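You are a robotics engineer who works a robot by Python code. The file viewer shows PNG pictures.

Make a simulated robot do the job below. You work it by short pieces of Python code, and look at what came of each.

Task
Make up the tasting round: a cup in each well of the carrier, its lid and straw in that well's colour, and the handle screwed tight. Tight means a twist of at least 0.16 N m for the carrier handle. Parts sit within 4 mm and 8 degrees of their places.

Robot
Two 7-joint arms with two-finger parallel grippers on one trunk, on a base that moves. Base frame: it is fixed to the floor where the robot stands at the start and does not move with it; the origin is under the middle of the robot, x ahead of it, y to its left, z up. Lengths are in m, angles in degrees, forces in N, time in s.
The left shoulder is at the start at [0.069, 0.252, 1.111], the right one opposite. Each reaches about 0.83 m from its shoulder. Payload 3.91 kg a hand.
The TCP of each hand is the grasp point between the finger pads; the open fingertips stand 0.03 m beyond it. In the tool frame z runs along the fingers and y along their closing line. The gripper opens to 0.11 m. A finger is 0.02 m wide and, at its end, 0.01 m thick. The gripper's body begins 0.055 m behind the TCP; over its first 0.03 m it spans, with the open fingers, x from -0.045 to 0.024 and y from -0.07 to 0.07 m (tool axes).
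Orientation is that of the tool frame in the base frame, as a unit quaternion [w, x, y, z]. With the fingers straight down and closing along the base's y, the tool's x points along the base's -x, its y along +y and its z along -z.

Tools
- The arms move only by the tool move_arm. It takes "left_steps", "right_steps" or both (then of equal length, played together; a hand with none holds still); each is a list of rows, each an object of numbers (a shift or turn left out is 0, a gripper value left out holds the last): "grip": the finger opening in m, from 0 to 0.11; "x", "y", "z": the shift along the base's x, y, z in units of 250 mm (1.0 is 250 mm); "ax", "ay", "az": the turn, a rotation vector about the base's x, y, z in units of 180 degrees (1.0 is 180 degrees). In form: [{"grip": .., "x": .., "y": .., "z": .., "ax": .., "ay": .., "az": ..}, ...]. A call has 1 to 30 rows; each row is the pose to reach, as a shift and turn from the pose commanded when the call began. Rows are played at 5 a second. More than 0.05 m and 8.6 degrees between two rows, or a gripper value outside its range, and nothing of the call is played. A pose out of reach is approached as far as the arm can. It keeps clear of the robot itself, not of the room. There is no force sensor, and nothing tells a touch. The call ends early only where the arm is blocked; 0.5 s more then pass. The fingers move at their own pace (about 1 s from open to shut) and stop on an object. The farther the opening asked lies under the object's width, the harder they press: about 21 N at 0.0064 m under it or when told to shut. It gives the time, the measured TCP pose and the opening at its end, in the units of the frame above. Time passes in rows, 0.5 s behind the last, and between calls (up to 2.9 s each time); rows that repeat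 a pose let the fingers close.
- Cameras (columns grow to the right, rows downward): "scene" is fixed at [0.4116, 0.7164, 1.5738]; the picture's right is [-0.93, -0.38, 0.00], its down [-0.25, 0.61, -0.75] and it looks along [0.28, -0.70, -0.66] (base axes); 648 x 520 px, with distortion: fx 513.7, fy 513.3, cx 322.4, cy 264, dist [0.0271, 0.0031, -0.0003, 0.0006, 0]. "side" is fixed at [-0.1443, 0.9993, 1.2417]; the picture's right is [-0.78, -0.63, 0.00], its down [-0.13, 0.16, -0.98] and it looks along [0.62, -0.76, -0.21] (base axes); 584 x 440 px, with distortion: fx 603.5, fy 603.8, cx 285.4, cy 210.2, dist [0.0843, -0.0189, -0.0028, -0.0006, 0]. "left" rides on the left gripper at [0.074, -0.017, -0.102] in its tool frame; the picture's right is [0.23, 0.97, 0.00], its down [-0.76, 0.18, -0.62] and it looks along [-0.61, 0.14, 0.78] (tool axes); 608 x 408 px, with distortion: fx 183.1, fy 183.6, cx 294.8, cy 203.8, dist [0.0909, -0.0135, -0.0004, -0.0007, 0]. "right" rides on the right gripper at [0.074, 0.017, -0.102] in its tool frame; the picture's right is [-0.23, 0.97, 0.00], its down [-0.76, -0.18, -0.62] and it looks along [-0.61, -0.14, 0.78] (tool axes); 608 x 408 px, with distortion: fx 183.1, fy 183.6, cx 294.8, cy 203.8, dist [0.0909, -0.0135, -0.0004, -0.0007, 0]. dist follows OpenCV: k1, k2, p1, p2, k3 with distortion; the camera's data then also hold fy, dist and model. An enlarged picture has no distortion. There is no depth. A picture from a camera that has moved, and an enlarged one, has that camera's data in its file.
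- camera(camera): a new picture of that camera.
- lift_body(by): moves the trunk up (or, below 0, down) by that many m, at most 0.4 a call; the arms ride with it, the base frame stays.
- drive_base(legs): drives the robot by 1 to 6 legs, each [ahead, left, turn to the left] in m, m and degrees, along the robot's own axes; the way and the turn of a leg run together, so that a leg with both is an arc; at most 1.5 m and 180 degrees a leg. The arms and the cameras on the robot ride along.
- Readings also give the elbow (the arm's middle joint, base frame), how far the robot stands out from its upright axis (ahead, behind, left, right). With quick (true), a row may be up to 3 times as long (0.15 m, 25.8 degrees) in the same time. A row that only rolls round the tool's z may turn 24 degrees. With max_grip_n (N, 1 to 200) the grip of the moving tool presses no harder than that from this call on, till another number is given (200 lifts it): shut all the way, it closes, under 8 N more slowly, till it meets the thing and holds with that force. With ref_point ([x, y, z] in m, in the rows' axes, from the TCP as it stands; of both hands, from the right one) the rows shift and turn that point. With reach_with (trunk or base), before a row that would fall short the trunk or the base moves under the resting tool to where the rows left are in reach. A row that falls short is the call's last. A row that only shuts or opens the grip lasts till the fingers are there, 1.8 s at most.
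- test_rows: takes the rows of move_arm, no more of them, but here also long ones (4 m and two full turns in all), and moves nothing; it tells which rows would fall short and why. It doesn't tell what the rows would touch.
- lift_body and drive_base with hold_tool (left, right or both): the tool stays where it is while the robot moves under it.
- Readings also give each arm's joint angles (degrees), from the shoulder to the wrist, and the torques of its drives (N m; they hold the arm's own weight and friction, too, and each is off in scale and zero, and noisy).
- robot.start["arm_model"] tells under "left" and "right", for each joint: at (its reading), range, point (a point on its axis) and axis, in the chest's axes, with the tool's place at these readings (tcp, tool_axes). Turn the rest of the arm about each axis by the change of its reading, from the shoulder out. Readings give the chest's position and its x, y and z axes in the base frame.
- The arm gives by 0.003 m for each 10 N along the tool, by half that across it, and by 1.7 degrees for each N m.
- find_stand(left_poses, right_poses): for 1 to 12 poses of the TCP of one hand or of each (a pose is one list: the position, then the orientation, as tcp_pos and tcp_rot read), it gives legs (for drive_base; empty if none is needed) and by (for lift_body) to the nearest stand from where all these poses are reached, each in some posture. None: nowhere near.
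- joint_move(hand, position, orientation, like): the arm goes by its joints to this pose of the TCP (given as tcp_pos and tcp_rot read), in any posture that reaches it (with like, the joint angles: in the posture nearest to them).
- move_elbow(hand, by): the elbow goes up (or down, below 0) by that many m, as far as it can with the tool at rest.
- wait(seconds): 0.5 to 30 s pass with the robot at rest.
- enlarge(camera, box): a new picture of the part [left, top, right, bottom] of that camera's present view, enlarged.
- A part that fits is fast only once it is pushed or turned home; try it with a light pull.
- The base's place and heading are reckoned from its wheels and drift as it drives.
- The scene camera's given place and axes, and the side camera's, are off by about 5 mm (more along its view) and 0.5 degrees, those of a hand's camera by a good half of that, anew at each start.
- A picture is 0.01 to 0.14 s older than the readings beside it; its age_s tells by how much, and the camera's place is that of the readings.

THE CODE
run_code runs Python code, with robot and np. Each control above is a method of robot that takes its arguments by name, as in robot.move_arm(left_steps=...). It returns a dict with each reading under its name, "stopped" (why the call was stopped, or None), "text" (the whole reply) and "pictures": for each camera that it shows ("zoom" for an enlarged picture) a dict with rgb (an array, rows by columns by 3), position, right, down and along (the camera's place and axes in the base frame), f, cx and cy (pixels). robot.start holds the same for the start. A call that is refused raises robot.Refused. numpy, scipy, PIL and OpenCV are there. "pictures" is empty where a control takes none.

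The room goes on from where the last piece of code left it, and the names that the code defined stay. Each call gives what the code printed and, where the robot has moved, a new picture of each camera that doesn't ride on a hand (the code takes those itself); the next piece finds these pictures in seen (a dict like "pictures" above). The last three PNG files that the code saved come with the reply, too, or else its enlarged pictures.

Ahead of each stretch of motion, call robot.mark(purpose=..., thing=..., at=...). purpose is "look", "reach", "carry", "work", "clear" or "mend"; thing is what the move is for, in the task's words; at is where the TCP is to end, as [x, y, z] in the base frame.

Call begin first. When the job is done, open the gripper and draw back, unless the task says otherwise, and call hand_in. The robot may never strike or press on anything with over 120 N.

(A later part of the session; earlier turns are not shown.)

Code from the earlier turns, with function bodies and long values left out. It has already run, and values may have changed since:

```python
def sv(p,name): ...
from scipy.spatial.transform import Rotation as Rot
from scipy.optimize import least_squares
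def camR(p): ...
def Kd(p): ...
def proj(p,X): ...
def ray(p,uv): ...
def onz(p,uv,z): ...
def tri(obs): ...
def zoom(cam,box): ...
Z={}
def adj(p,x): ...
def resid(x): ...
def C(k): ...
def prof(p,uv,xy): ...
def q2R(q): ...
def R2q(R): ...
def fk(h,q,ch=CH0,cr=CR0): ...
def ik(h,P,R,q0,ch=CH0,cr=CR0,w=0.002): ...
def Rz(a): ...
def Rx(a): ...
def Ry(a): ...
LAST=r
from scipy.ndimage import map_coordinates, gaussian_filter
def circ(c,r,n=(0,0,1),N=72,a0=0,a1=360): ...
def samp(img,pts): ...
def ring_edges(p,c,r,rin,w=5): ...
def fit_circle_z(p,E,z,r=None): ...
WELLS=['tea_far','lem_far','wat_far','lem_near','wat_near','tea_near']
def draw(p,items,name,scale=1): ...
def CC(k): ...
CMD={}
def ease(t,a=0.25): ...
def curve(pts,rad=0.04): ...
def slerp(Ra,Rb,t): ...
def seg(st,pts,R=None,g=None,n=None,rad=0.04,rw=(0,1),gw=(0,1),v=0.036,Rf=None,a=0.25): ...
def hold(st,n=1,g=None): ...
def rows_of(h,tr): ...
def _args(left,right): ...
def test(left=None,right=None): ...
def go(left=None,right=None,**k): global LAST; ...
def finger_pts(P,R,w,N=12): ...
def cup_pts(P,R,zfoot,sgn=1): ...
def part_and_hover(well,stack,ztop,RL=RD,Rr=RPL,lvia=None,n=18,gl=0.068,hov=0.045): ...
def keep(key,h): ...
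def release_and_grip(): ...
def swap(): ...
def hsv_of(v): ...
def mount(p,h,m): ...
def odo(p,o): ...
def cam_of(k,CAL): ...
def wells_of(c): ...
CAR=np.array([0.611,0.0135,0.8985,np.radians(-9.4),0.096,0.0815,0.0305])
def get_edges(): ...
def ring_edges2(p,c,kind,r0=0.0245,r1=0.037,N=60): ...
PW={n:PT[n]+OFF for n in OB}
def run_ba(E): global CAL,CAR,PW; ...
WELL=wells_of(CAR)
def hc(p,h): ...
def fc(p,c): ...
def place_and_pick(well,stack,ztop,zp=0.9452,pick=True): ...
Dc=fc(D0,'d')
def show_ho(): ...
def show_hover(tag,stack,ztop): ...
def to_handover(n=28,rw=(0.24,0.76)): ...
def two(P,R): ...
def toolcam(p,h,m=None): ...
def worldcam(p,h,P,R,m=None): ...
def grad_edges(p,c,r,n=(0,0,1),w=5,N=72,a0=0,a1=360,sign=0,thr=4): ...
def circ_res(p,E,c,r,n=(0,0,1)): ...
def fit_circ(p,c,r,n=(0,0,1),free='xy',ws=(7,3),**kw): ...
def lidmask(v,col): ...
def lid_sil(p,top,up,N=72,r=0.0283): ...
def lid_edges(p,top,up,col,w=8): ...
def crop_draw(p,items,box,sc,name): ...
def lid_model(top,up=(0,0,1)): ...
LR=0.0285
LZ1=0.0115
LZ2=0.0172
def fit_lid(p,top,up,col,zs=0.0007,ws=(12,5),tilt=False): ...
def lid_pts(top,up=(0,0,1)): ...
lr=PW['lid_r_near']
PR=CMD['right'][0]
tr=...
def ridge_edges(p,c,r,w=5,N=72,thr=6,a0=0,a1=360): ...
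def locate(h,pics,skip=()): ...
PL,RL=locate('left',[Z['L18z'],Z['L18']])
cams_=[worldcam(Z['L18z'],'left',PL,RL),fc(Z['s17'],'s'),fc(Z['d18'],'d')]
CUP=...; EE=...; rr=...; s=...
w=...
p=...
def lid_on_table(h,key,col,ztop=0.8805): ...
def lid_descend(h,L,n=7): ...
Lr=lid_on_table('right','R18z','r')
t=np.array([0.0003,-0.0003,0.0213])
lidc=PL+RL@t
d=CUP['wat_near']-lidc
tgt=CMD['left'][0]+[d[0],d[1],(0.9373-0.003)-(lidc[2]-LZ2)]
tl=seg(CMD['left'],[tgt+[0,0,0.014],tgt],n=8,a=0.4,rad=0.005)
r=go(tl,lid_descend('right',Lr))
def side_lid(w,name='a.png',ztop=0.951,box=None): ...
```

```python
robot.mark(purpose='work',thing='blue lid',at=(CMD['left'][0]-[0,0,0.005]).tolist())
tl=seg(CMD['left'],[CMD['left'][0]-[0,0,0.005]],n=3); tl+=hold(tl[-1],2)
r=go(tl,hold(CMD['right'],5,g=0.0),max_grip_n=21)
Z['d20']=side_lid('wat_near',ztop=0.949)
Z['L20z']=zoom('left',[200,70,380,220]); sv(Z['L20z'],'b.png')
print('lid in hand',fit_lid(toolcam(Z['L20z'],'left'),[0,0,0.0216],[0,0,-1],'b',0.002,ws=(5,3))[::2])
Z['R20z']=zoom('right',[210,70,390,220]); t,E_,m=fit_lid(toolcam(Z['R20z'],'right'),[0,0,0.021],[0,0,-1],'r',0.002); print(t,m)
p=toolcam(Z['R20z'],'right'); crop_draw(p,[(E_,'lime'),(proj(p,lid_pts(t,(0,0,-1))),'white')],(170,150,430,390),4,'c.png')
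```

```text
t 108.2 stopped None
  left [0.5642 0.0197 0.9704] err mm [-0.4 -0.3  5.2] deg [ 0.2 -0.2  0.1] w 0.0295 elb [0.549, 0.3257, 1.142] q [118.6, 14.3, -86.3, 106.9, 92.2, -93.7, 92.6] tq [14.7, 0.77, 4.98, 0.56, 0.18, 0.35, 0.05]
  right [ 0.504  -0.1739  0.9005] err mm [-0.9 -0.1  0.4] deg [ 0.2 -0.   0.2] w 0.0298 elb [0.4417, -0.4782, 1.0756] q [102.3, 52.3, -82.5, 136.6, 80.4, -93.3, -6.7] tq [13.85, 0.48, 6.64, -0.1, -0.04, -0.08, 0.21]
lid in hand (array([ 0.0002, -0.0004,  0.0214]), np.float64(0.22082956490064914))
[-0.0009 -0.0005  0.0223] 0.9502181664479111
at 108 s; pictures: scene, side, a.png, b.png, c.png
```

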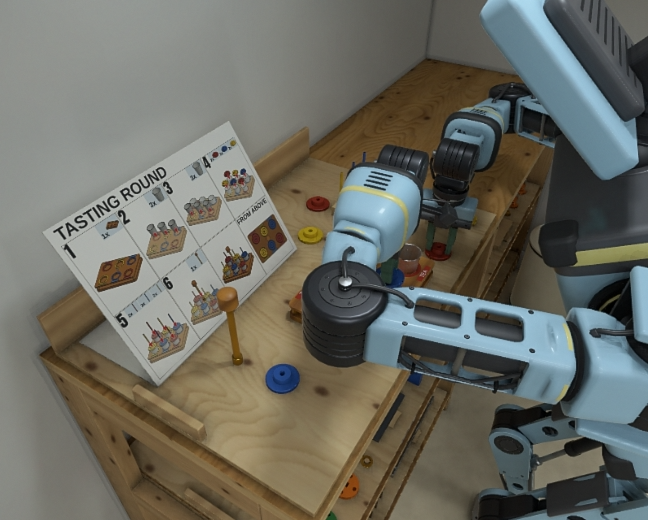

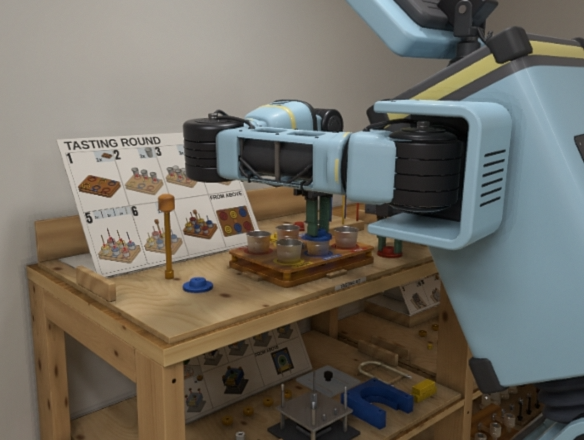

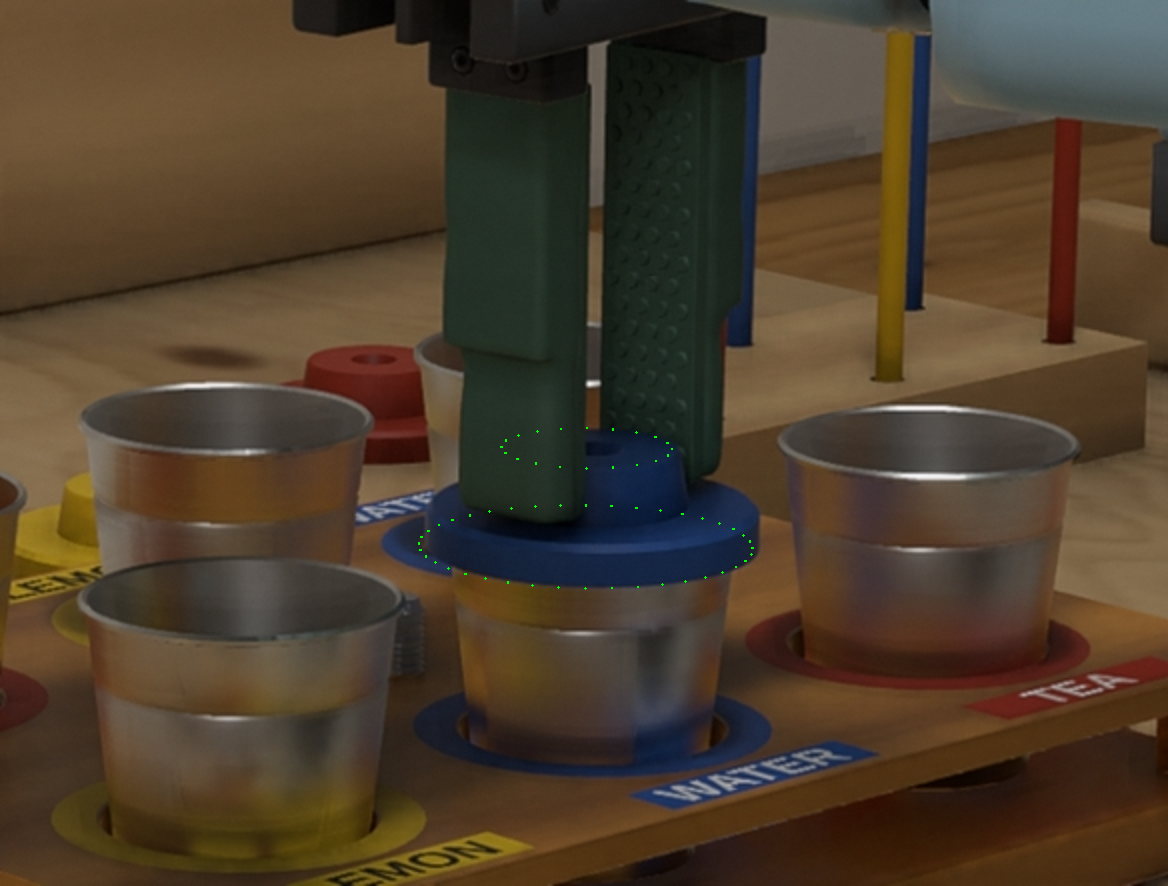

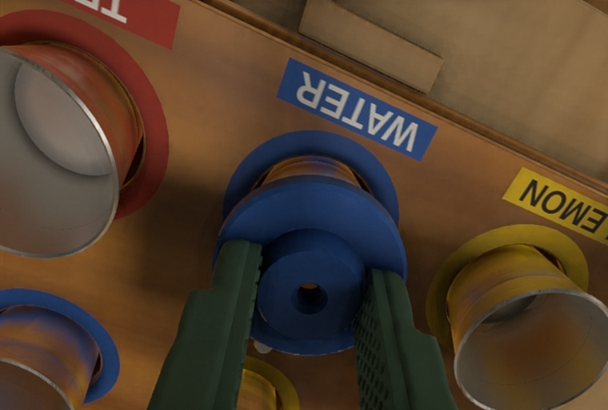

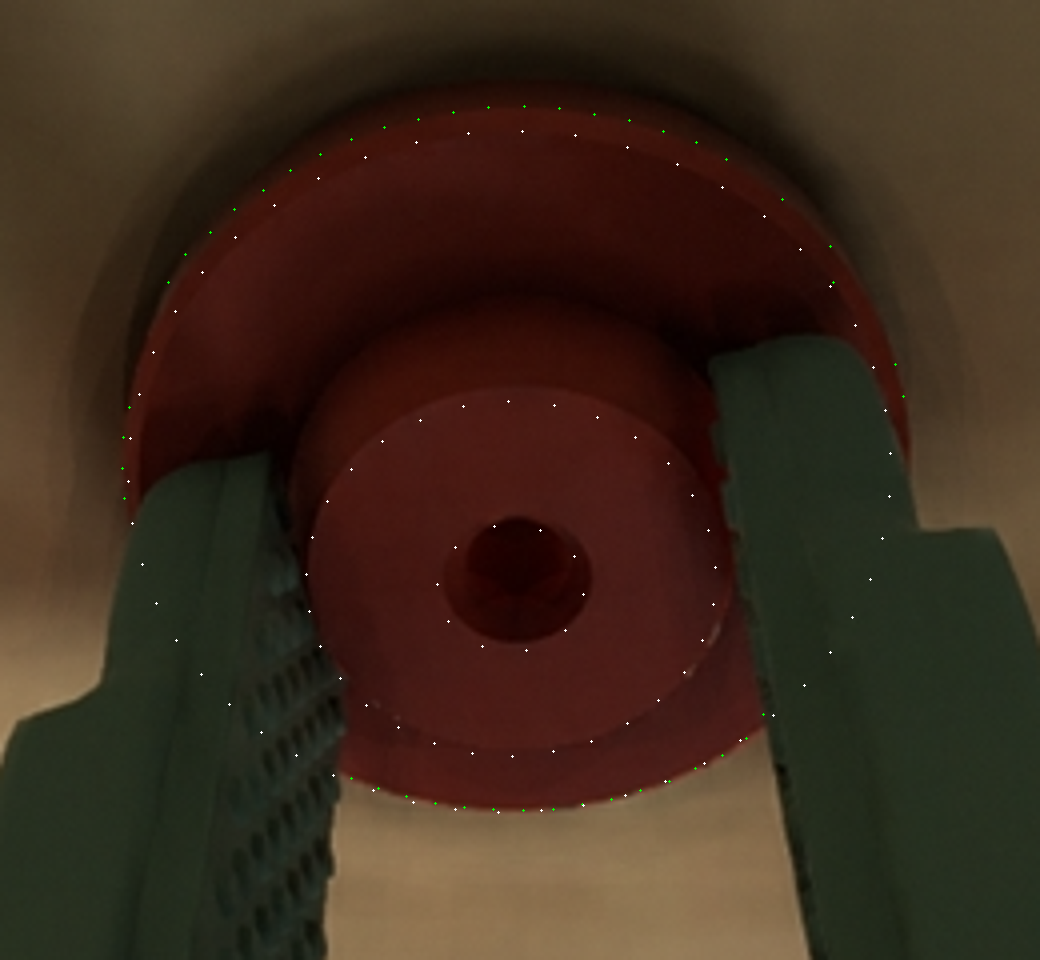

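```python
Pp=CMD['left'][0].copy()
robot.mark(purpose='work',thing='blue lid, light pull',at=(Pp+[0,0,0.009]).tolist())
r=go(seg(CMD['left'],[Pp+[0,0,0.009]],n=3))
Z['d21']=side_lid('wat_near',ztop=0.949)
```

```text
t 109.3 stopped None
  left [0.5647 0.0204 0.9751] err mm [0.1 0.4 0.9] deg [ 0.2 -0.1  0.1] w 0.0295 elb [0.5445, 0.3243, 1.143] q [118.9, 14.3, -85.9, 106.9, 92.7, -94.1, 92.6] tq [18.95, 1.12, 9.16, 0.51, 0.28, 0.05, 0.09]
at 109 s; pictures: scene, side, a.png
```

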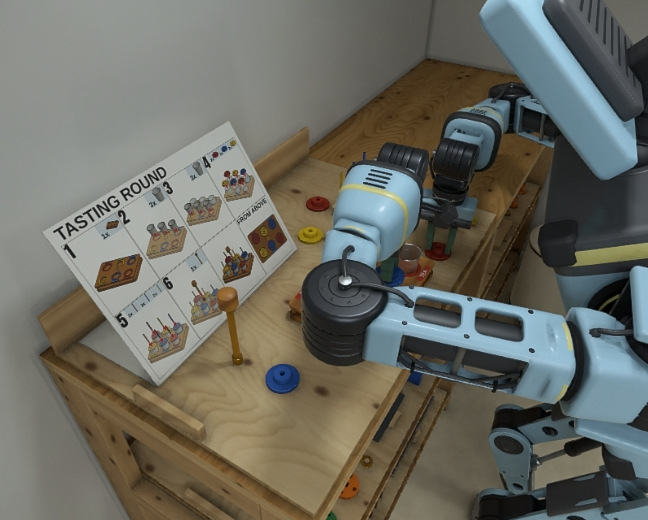

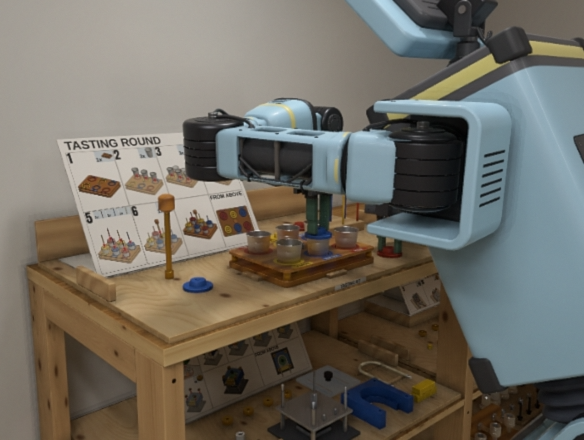

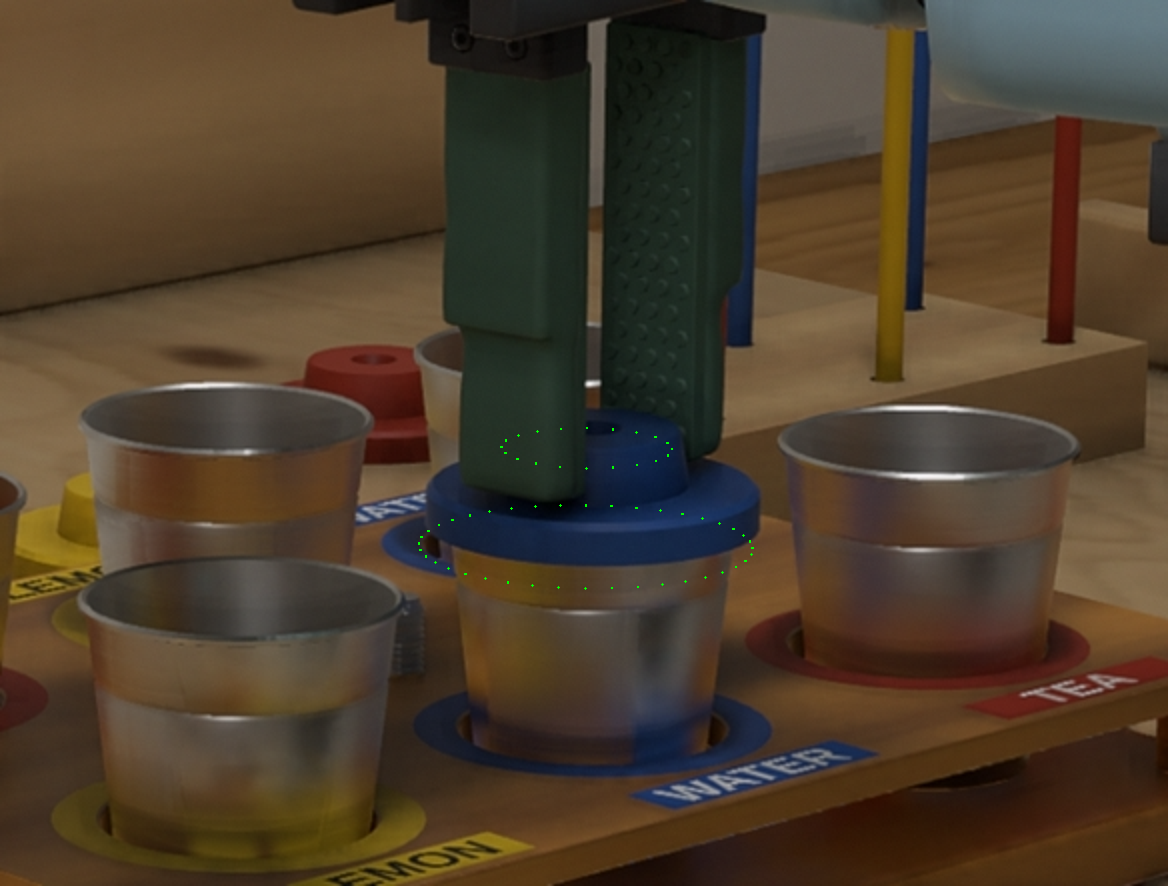

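```python
def near_only(p,E_,c,r,up,lim=0.004):
    if not len(E_): return E_
    v=ray(p,E_); o=np.array(p['position']); Q=o+v*(((c-o)@up)/(v@up))[:,None]; d=(Q-c)/r
    return E_[np.sum(d*(o-Q),1)>lim]
def fit_lid(p,top,up,col,zs=0.0007,ws=(12,5,3)):
    top=np.array(top,float); up=np.array(up,float); z0=top[2]
    for i,w in enumerate(ws):
        E_,nr=lid_edges(p,top+up*0.0015,up,col,max(w,5)); Ef=E_[~nr]
        if w>6: sets=[(Ef,LZ1,LR),(E_[nr],0.0135,LR)]
        else:
            En=near_only(p,grad_edges(p,top-up*LZ1,LR,up,w=w,sign=-1,thr=1.2),top-up*LZ1,LR,up,0.01)
            Ek=near_only(p,grad_edges(p,top,0.0145,up,w=w,N=48,thr=1.0),top,0.0145,up,0.02)
            Eh=grad_edges(p,top,0.0052,up,w=min(w,3),N=24,sign=1,thr=1.5)
            sets=[(Ef,LZ1,LR),(En,LZ1,LR),(Ek,0,0.0145),(Eh,0,0.0052)]
        sets=[q for q in sets if len(q[0])]
        f=lambda x: np.concatenate([circ_res(p,e,top+x-up*dz,r,up) for e,dz,r in sets])
        s=least_squares(lambda x:np.r_[f(x),(top[2]+x[2]-z0)/zs*np.ones(16)*0.12],np.zeros(3),loss='cauchy',f_scale=0.6,x_scale=0.001)
        res=f(s.x); top=top+s.x
    return top,np.concatenate([q[0] for q in sets]),np.median(abs(res))
for k,h,col,z in[('R20z','right','r',0.021),('R18z','right','r',0.06),('L17z','left','b',0.0216),('L18z','left','b',0.0216),('L15z','left','b',0.0603)]:
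    print(k,fit_lid(toolcam(Z[k],h),[0,0,z],[0,0,-1],col,0.002)[::2])
robot.mark(purpose='carry',thing='cup with blue lid',at=(Pp+[0,0,0.003]).tolist())
tl=seg(CMD['left'],[Pp+[0,0,0.003]],n=3); tl+=hold(tl[-1],1)
r=go(tl)
robot.mark(purpose='clear',thing='blue lid',at=(Pp+[0,0,0.05]).tolist())
r=go(hold(CMD['left'],1,g=0.046))
def carry_lid(h,well,R=None,n=None,dy=0.0,zt=1.03):
    w=CUP[well]; P=CMD[h][0]
    return seg(CMD[h],[[P[0],P[1],zt],[w[0],w[1]+dy,zt+0.005],[w[0],w[1]+dy,0.995]],R,n=n,rad=[0.05,0.035],rw=(0.25,0.9))
def reach_lid(h,L,R=None,n=None,zt=1.02,via=None):
    P=CMD[h][0]
    return seg(CMD[h],[[P[0],P[1],zt]]+(via or [])+[[L[0],L[1],zt],[L[0],L[1],0.9405]],R,g=0.05,n=n,rad=[0.03]+[0.05]*len(via or [])+[0.06],rw=(0.15,0.85))
lb=PW['lid_b_in']+[0.0007,0.001,0]
robot.mark(purpose='carry',thing='red lid',at=[float(CUP['tea_near'][0]),float(CUP['tea_near'][1]),0.97])
tl=reach_lid('left',lb,n=17); tr=hold(CMD['right'],2)+carry_lid('right','tea_near',n=15)
r=go(tl,tr)
def hover_pics(h,tag):
    k=h[0].upper()+tag
    Z[k+'z']=zoom(h,[170,40,440,240]); keep(k+'z',h); Z[k]=robot.camera(camera=h)['pictures'][h]; keep(k,h); Z[k+'c']=zoom(h,[205,70,390,220]); keep(k+'c',h); return k
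kr=hover_pics('right','22'); kl=hover_pics('left','22')
sv(Z[kr+'z'],'a.png'); sv(Z[kl+'z'],'b.png')
```

```text
R20z (array([0.0017, 0.0005, 0.0189]), np.float64(0.2655322910711249))
R18z (array([0.0008, 0.0006, 0.0588]), np.float64(0.2170789617686839))
L17z (array([ 0.0001, -0.0003,  0.0217]), np.float64(0.2519022750537858))
L18z (array([ 0.    , -0.0003,  0.0217]), np.float64(0.29645404377937534))
L15z (array([-0.0007,  0.0022,  0.0605]), np.float64(0.17132956231264512))
t 110.1 stopped None
  left [0.5651 0.02   0.9706] err mm [ 0.5 -0.   2.4] deg [ 0.2 -0.2  0.1] w 0.0295 elb [0.5481, 0.3246, 1.1394] q [118.5, 14.3, -86.2, 107.0, 92.2, -93.8, 92.6] tq [16.47, 0.91, 7.02, 0.61, 0.13, 0.18, 0.05]
t 110.7 stopped None
  left [0.5632 0.0194 0.9681] err mm [-1.4 -0.6 -0.1] deg [ 0.2 -0.1  0.1] w 0.0455 elb [0.5481, 0.3246, 1.1394] q [118.4, 14.3, -86.3, 107.0, 92.0, -93.7, 92.7] tq [18.41, 1.36, 8.37, 0.45, 0.21, 0.2, 0.07]
t 115.1 stopped None
  left [0.672  0.255  0.9411] err mm [-1.2 -0.2  0.6] deg [-0.1 -0.2 -0.2] w 0.0499 elb [0.4714, 0.4919, 1.1174] q [113.2, 45.6, -85.1, 100.9, 87.6, -92.5, 54.8] tq [18.6, 1.75, 8.57, 0.83, 0.22, 0.09, 0.05]
  right [ 0.549  -0.0633  0.9952] err mm [-0.3 -0.8  0.2] deg [ 0.2 -0.   0.2] w 0.0298 elb [0.524, -0.3694, 1.1386] q [116.9, 29.2, -80.0, 119.8, 94.6, -98.4, 0.9] tq [17.22, -0.94, 7.53, -1.87, -0.07, 0.05, 0.11]
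at 115 s; pictures: scene, side, a.png, b.png
```

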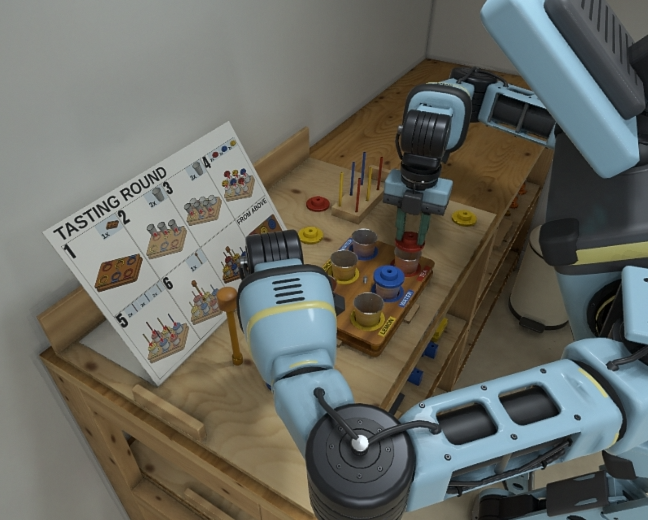

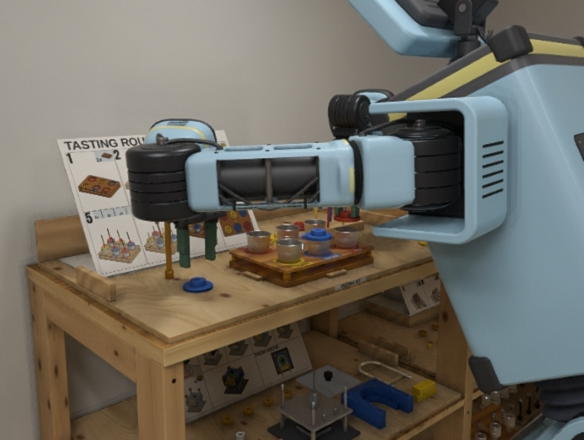

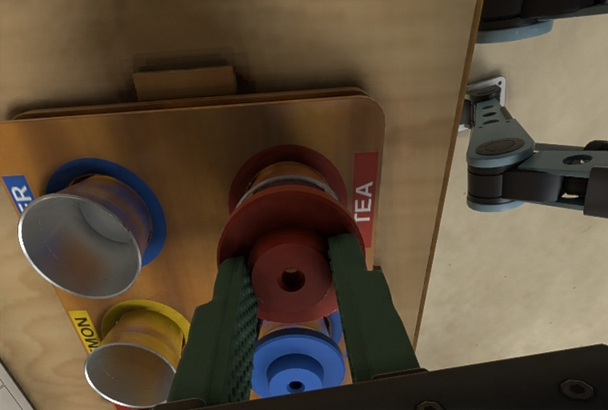

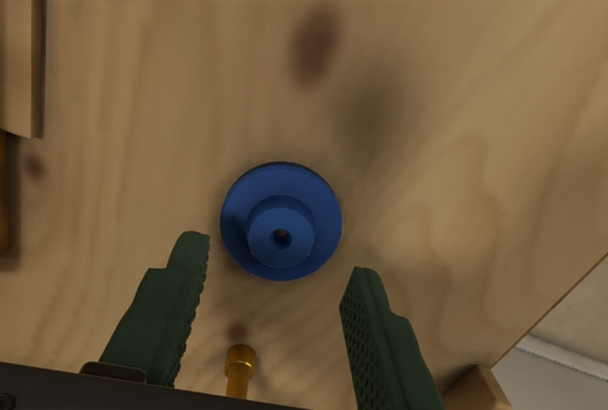

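```python
PR,RR=locate('right',[Z[kr+'z'],Z[kr]])
t,E_,m=fit_lid(toolcam(Z[kr+'c'],'right'),[0.001,0,0.02],[0,0,-1],'r',0.002,ws=(5,3)); print('in hand',t,m)
lidc=PR+RR@t; print('world',lidc,CUP['tea_near']-lidc)
p=toolcam(Z[kr+'c'],'right'); crop_draw(p,[(E_,'lime'),(proj(p,lid_pts(t,(0,0,-1))),'white')],(170,150,430,390),4,'a.png')
k=zoom('scene',[355,205,463,292]); p=fc(k,'s')
t2,E2,m=fit_lid(p,lidc,[0,0,1],'r',0.0001,ws=(5,3)); print('scene',t2,m)
crop_draw(p,[(proj(p,lid_pts(lidc)),'white'),(proj(p,circ(CUP['tea_near'],0.0258,N=40)),'lime')],(200,120,440,400),4,'b.png')
p=worldcam(Z[kr+'z'],'right',PR,RR); crop_draw(p,[(proj(p,circ(CUP[w],0.0258)),'lime') for w in WELLS],(0,120,420,410),3,'c.png')
Lb=lid_on_table('left',kl+'c','b'); print(Lb)
```

```text
locate right n [29, 50, 20, 26, 52, 26] pose-cmd [-0.12 -0.04  0.28] [ 0.19 -0.01  0.16] med 0.17
in hand [0.0015 0.0004 0.0193] 0.26100240397123975
world [ 0.5488 -0.064   0.976 ] [ 0.0006  0.0015 -0.0392]
scene [ 0.5488 -0.0644  0.976 ] 0.45009581596739623
lid in tool [-0.0011  0.0006  0.0609] 107 0.15
[0.6743 0.2558 0.8796]
at 115 s; pictures: a.png, b.png, c.png
```

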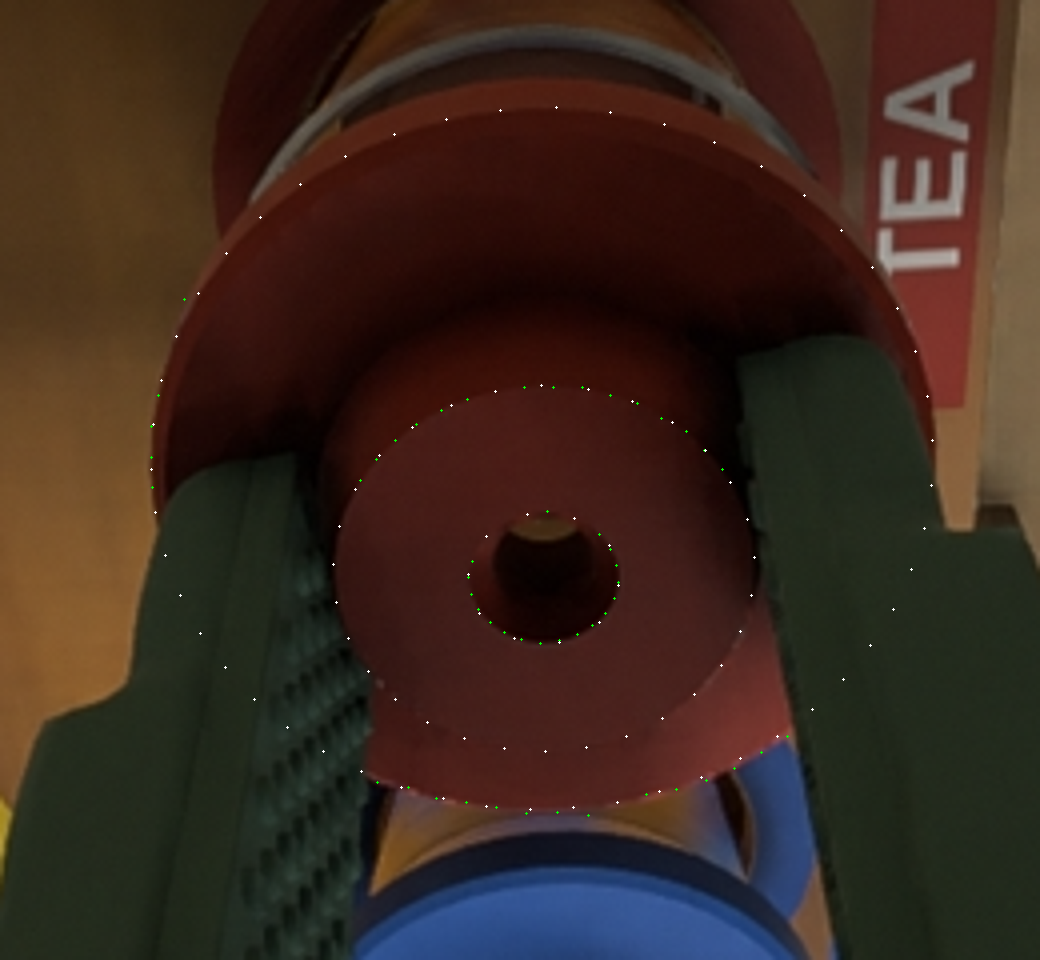

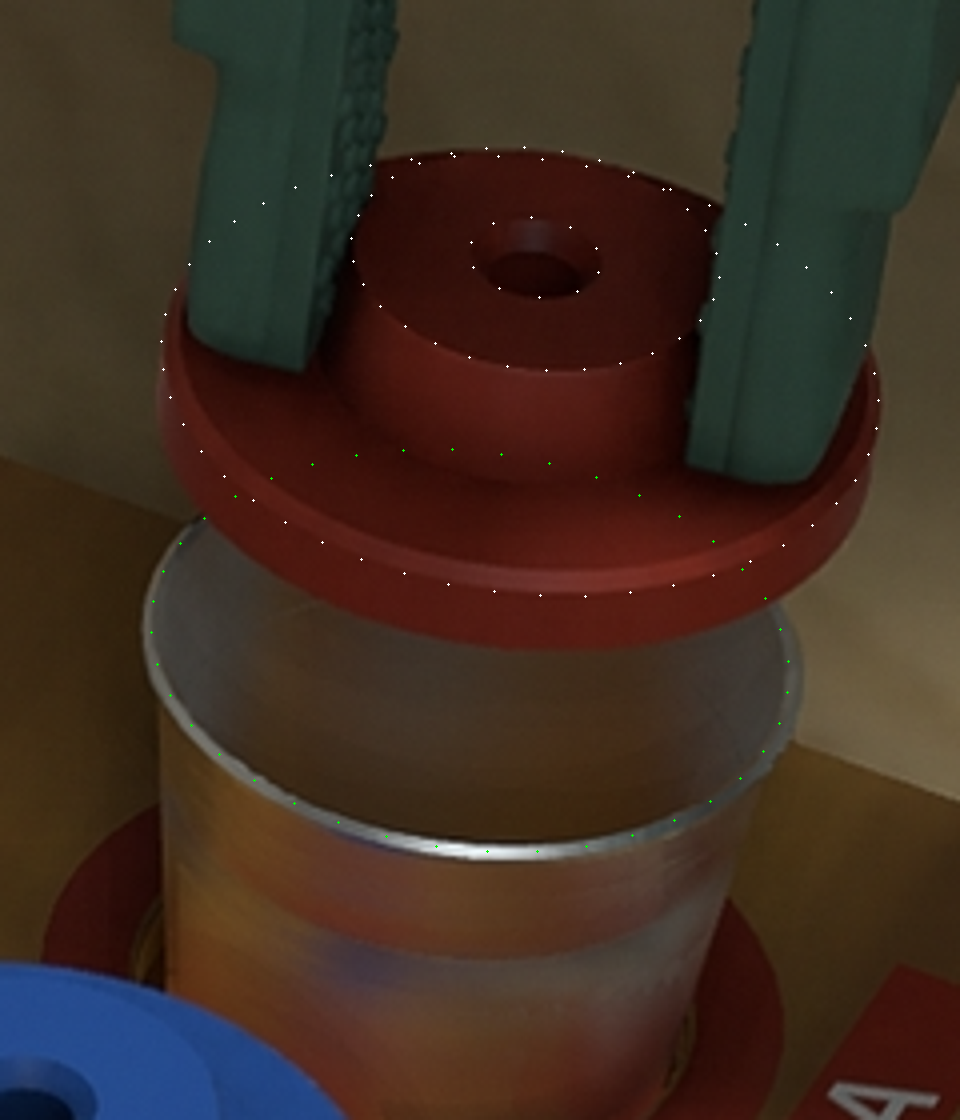

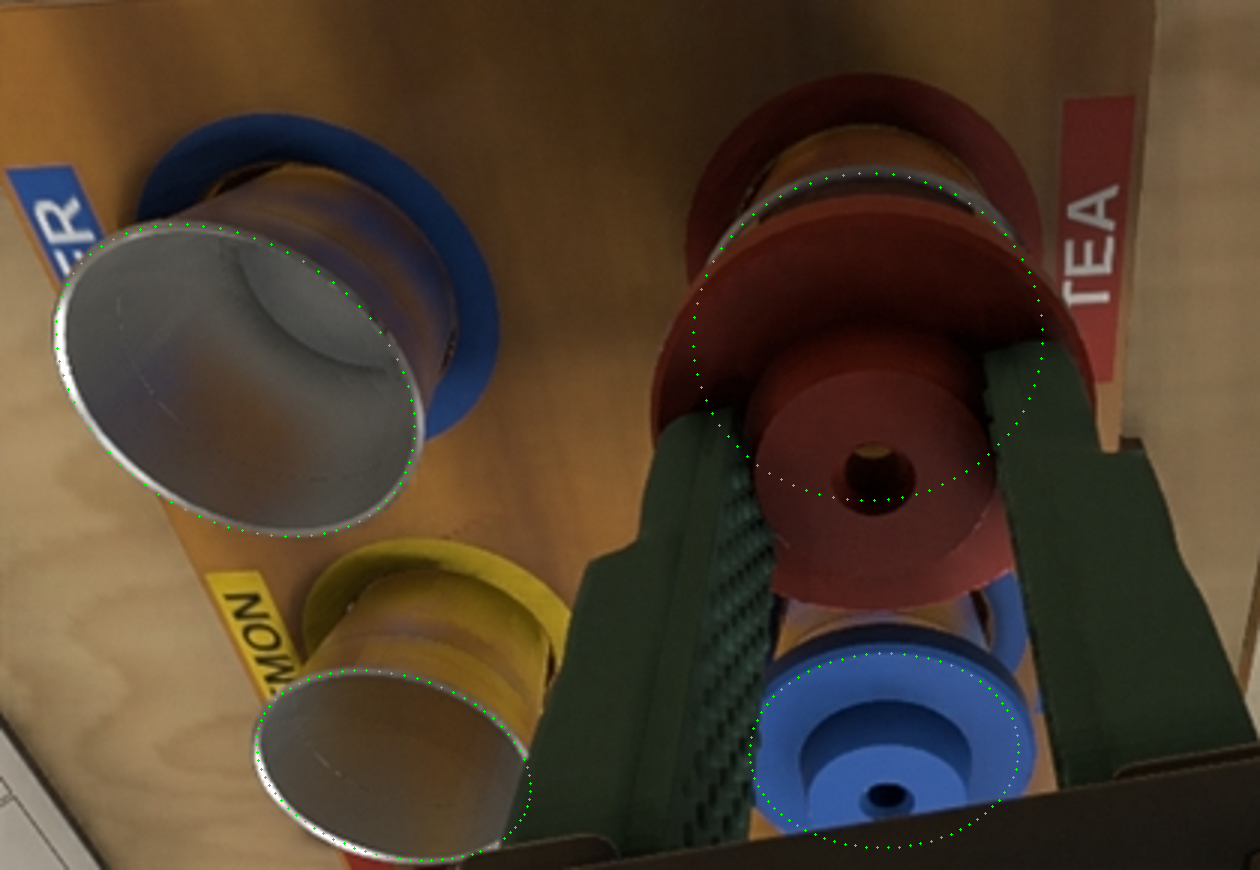

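```python
ZSEAT=0.9493
def press_lid(h,well,lidc,over=0.0065):
    d=CUP[well]-lidc; tgt=CMD[h][0]+[d[0],d[1],ZSEAT-lidc[2]]
    robot.mark(purpose='work',thing='lid, press home',at=tgt.tolist())
    tr=seg(CMD[h],[tgt+[0,0,0.016],tgt-[0,0,over]],n=10,a=0.35,rad=0.005); tr+=hold(tr[-1],1)
    return tr,tgt
def lid_descend(h,L,n=7,dz=0.0212):
    tr=seg(CMD[h],[[L[0],L[1],L[2]+0.043],[L[0],L[1],L[2]+dz]],g=0.046,n=n,a=0.35,rad=0.008); return tr+hold(tr[-1],1)
tr,tgt=press_lid('right','tea_near',lidc+[0,-0.0002,0])
r=go(lid_descend('left',Lb),tr)
Z['d23']=side_lid('tea_near',ztop=ZSEAT)
k=zoom('scene',[355,205,463,292]); p=fc(k,'s'); top=CUP['tea_near']*[1,1,0]+[0,0,ZSEAT]
crop_draw(p,[(proj(p,lid_pts(top)),'white')],(200,160,440,440),3,'b.png')
print('left lid',fit_lid(toolcam(zoom('left',[205,70,390,220]),'left'),[0,0,0.0216],[0,0,-1],'b',0.002)[::2])
```

```text
t 118.0 stopped None
  left [0.6739 0.2572 0.9003] err mm [-0.4  1.4 -0.5] deg [-0.1 -0.1 -0.2] w 0.0458 elb [0.4698, 0.4857, 1.0993] q [109.2, 45.3, -86.3, 99.6, 84.1, -88.9, 53.9] tq [19.11, 1.23, 8.77, 1.11, 0.32, 0.07, 0.04]
  right [ 0.5493 -0.0607  0.9681] err mm [-0.6  0.1  6.3] deg [ 0.4 -0.4  0.2] w 0.0298 elb [0.5237, -0.3658, 1.1211] q [114.1, 29.1, -82.0, 120.1, 90.6, -96.7, 0.7] tq [12.08, -1.73, 3.35, -1.34, -0.12, 0.31, 0.16]
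left lid (array([ 0.0001, -0.0007,  0.0211]), np.float64(0.22467635193671912))
at 118 s; pictures: scene, side, a.png, b.png
```

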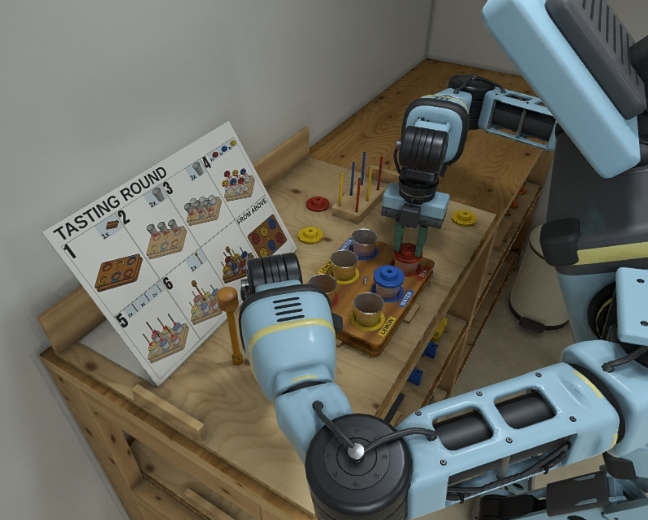

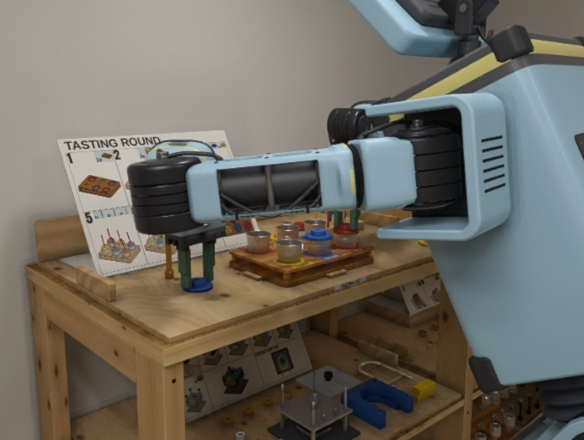

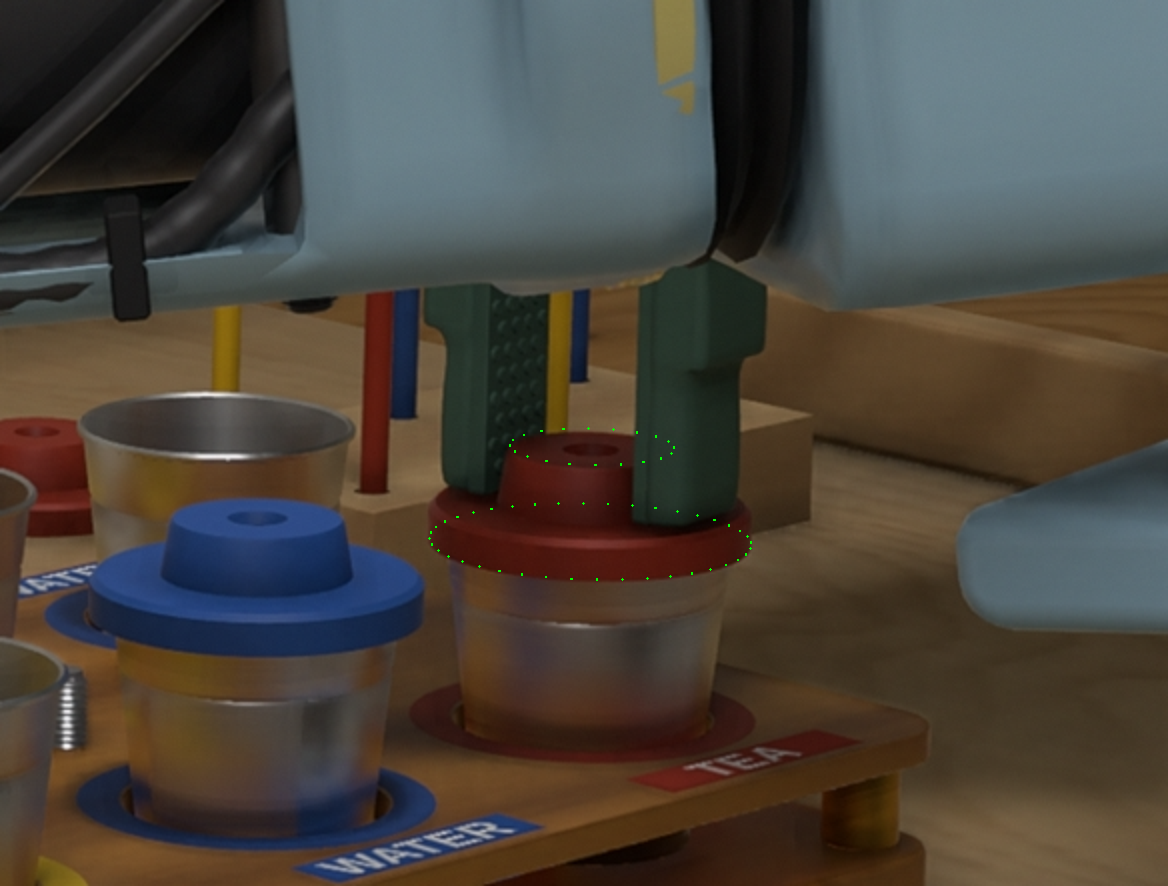

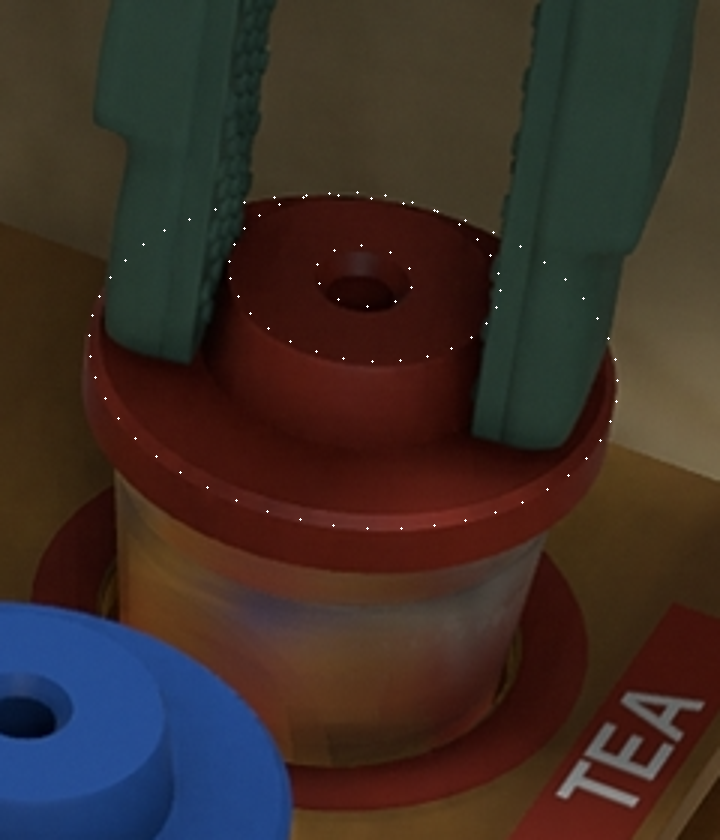

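```python
def ease_and_open(h,tgt,other=None):
    robot.mark(purpose='clear',thing='lid',at=(tgt+[0,0,0.05]).tolist())
    tr=seg(CMD[h],[tgt+[0,0,0.0005]],n=2); tr+=hold(tr[-1],1); tr+=hold(tr[-1],1,g=0.046)
    o=hold(CMD[other],4,g=0.0) if other else None
    r=go(**{h:tr,**({other:o} if other else {})})
    return r
r=ease_and_open('right',tgt,'left'); assert 0.026<r['left_width']<0.034
ly=PW['lid_y_near']
robot.mark(purpose='carry',thing='blue lid',at=[float(CUP['wat_far'][0]),float(CUP['wat_far'][1]),0.97])
tl=carry_lid('left','wat_far',n=21,dy=0.0); tr=reach_lid('right',ly,n=16)
tt=test(tl,tr+seg(tr[-1],[[ly[0],ly[1],0.90]],n=3))
if 'every row' in tt['text']:
    r=go(tl,tr)
    kr=hover_pics('right','24'); kl=hover_pics('left','24')
    sv(Z[kr+'z'],'a.png'); sv(Z[kl+'z'],'b.png')
```

```text
t 119.1 stopped None
  left [0.6741 0.2572 0.8999] err mm [-0.2  1.4 -0.9] deg [-0.1 -0.2 -0.2] w 0.0294 elb [0.4716, 0.4905, 1.0988] q [109.1, 45.4, -86.2, 99.8, 84.0, -88.9, 53.9] tq [18.88, 2.31, 8.65, 1.36, 0.3, 0.14, 0.06]
  right [ 0.5494 -0.0606  0.9686] err mm [-0.5  0.2 -0.2] deg [ 0.2 -0.2  0.2] w 0.0457 elb [0.5266, -0.3694, 1.1221] q [114.1, 29.1, -81.9, 120.1, 90.8, -96.8, 0.8] tq [16.43, -0.79, 7.2, -1.19, -0.05, 0.02, 0.11]
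every row is in reach
t 123.7 stopped None
  left [ 0.6444 -0.0772  0.9943] err mm [ 0.8 -0.1 -0.7] deg [-0.  -0.2 -0.2] w 0.0294 elb [0.5471, 0.212, 1.1579] q [121.5, -4.9, -85.9, 72.0, 92.7, -94.8, 76.9] tq [20.18, 2.11, 7.56, 0.81, 0.28, 0.19, 0.08]
  right [ 0.473  -0.319   0.9408] err mm [-1.3 -0.3  0.3] deg [ 0.2 -0.2  0.2] w 0.0499 elb [0.2784, -0.559, 1.1236] q [104.5, 84.7, -76.7, 141.5, 89.7, -90.9, -33.4] tq [8.78, 2.25, 6.47, -0.82, 0.0, -0.09, 0.2]
at 124 s; pictures: scene, side, a.png, b.png
```

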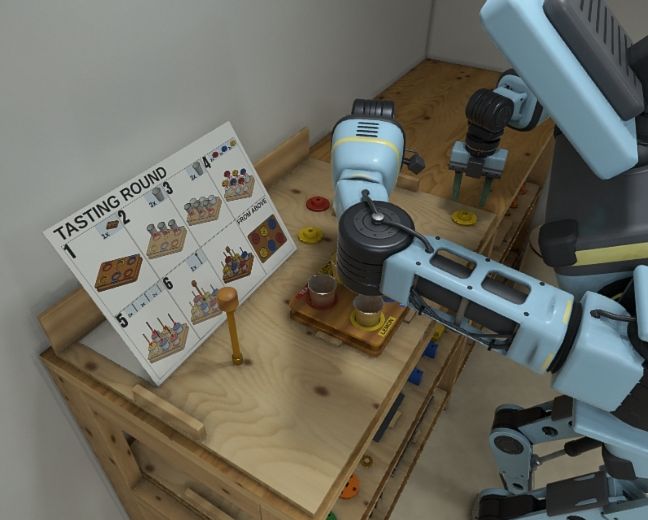

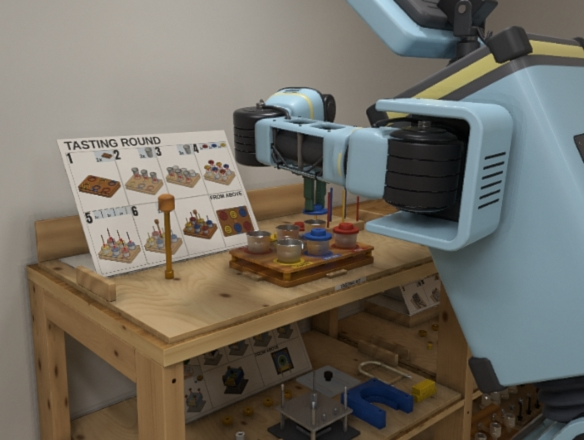

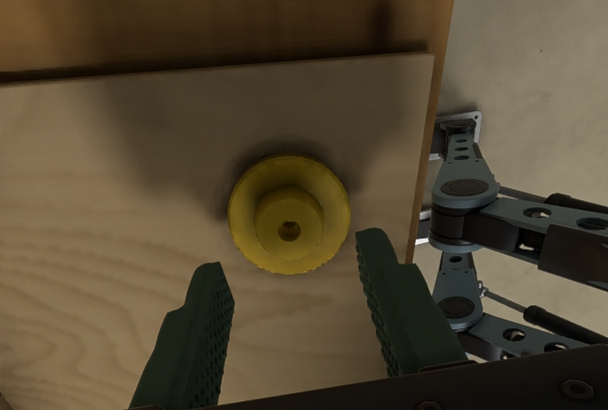

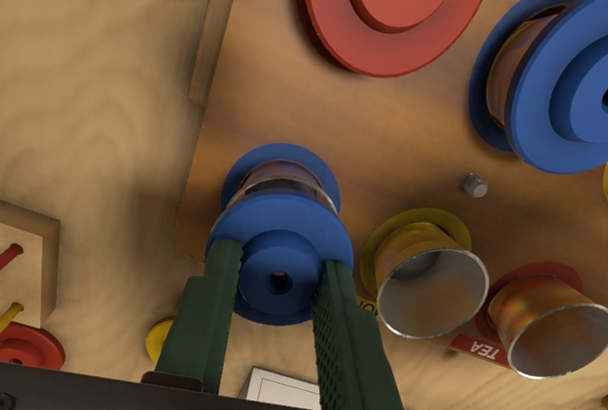

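```python
def measure_lid(h,k,col,well,skip=()):
    P,R=locate(h,[Z[k+'z'],Z[k]],skip)
    t,E_,m=fit_lid(toolcam(Z[k+'c'],h),[0.0005,0,0.0205],[0,0,-1],col,0.002,ws=(6,4,3)); print('in hand',t,round(m,2))
    lidc=P+R@t; print('lid',lidc,'cup-lid',((CUP[well]-lidc)*1000).round(1))
    p=worldcam(Z[k+'c'],h,P,R); crop_draw(p,[(proj(p,lid_pts(lidc)),'white'),(proj(p,circ(CUP[well],0.0258)),'lime'),(proj(p,circ(WELL[well],0.0308)),'red')],(150,90,460,400),3,'a.png')
    return lidc
lidc=measure_lid('left',kl,'b','wat_far',skip=('tea_near',))
Ly=lid_on_table('right',kr+'c','y'); print(Ly)
p=worldcam(Z[kr+'c'],'right',*CMD['right'][:2]); crop_draw(p,[(proj(p,lid_pts(Ly)),'white')],(190,110,420,320),3,'b.png')
```

```text
locate left n [42, 32, 41, 25, 36, 22, 41, 18, 25] pose-cmd [ 0.06 -0.16  1.33] [ 0.02 -0.24 -0.18] med 0.22
in hand [ 0.0005 -0.0002  0.021 ] 0.22
lid [ 0.6433 -0.0775  0.9754] cup-lid [  0.4   0.4 -38.5]
lid in tool [0.0025 0.0003 0.0598] 107 0.22
[ 0.4739 -0.3212  0.8807]
at 124 s; pictures: a.png, b.png
```

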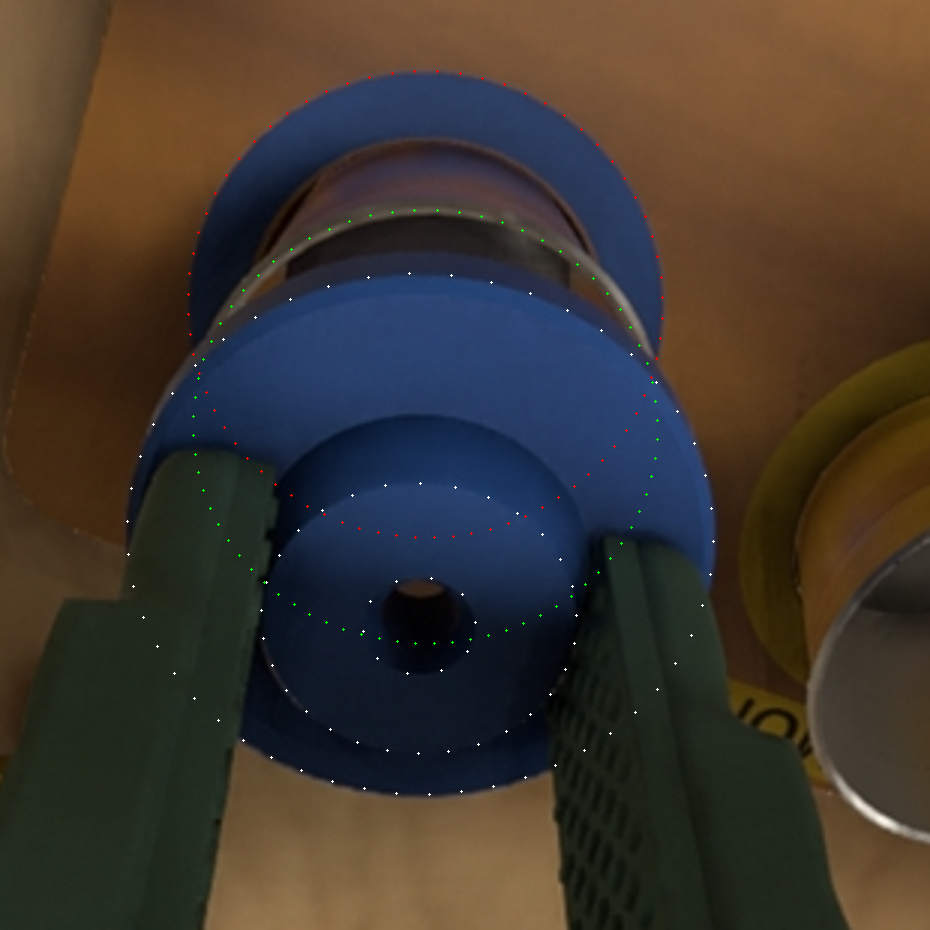

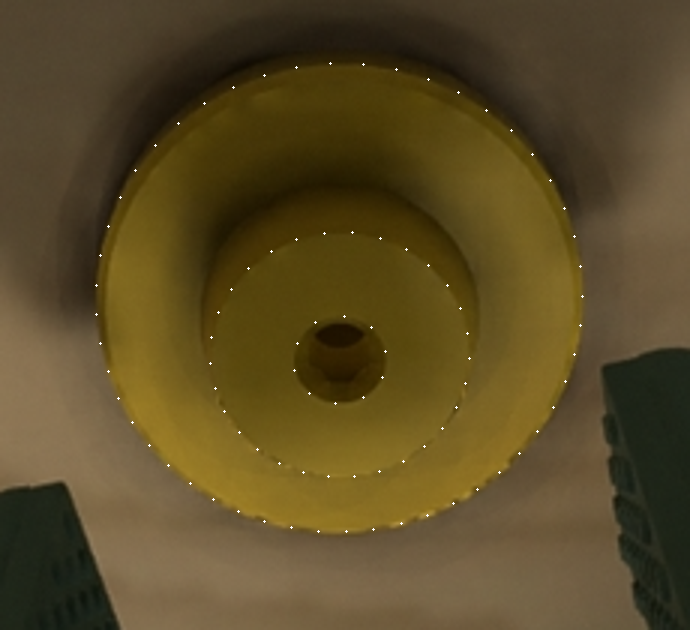

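```python
tl,tgt=press_lid('left','wat_far',lidc)
r=go(tl,lid_descend('right',Ly,dz=0.0208))
Z['d25']=side_lid('wat_far',ztop=ZSEAT)
sv(zoom('left',[205,70,390,220]),'b.png')
print('right lid',fit_lid(toolcam(zoom('right',[205,70,390,220]),'right'),[0,0,0.021],[0,0,-1],'y',0.002)[::2])
```

```text
t 125.9 stopped None
  left [ 0.6449 -0.0763  0.9685] err mm [0.9 0.4 6.1] deg [-0.2 -0.3 -0.2] w 0.0294 elb [0.5477, 0.217, 1.1409] q [118.9, -4.6, -87.1, 72.8, 90.5, -92.9, 77.1] tq [15.3, 1.09, 3.83, 0.78, 0.22, 0.24, 0.05]
  right [ 0.4747 -0.3214  0.9004] err mm [ 0.8 -0.2 -1.1] deg [ 0.3 -0.3  0.2] w 0.0453 elb [0.2809, -0.5595, 1.1166] q [98.8, 84.8, -80.2, 140.8, 82.3, -85.5, -33.9] tq [8.17, 1.86, 6.07, -0.27, -0.01, -0.04, 0.15]
right lid (array([-0.0006, -0.0006,  0.0199]), np.float64(0.26583178608487246))
at 126 s; pictures: scene, side, a.png, b.png
```

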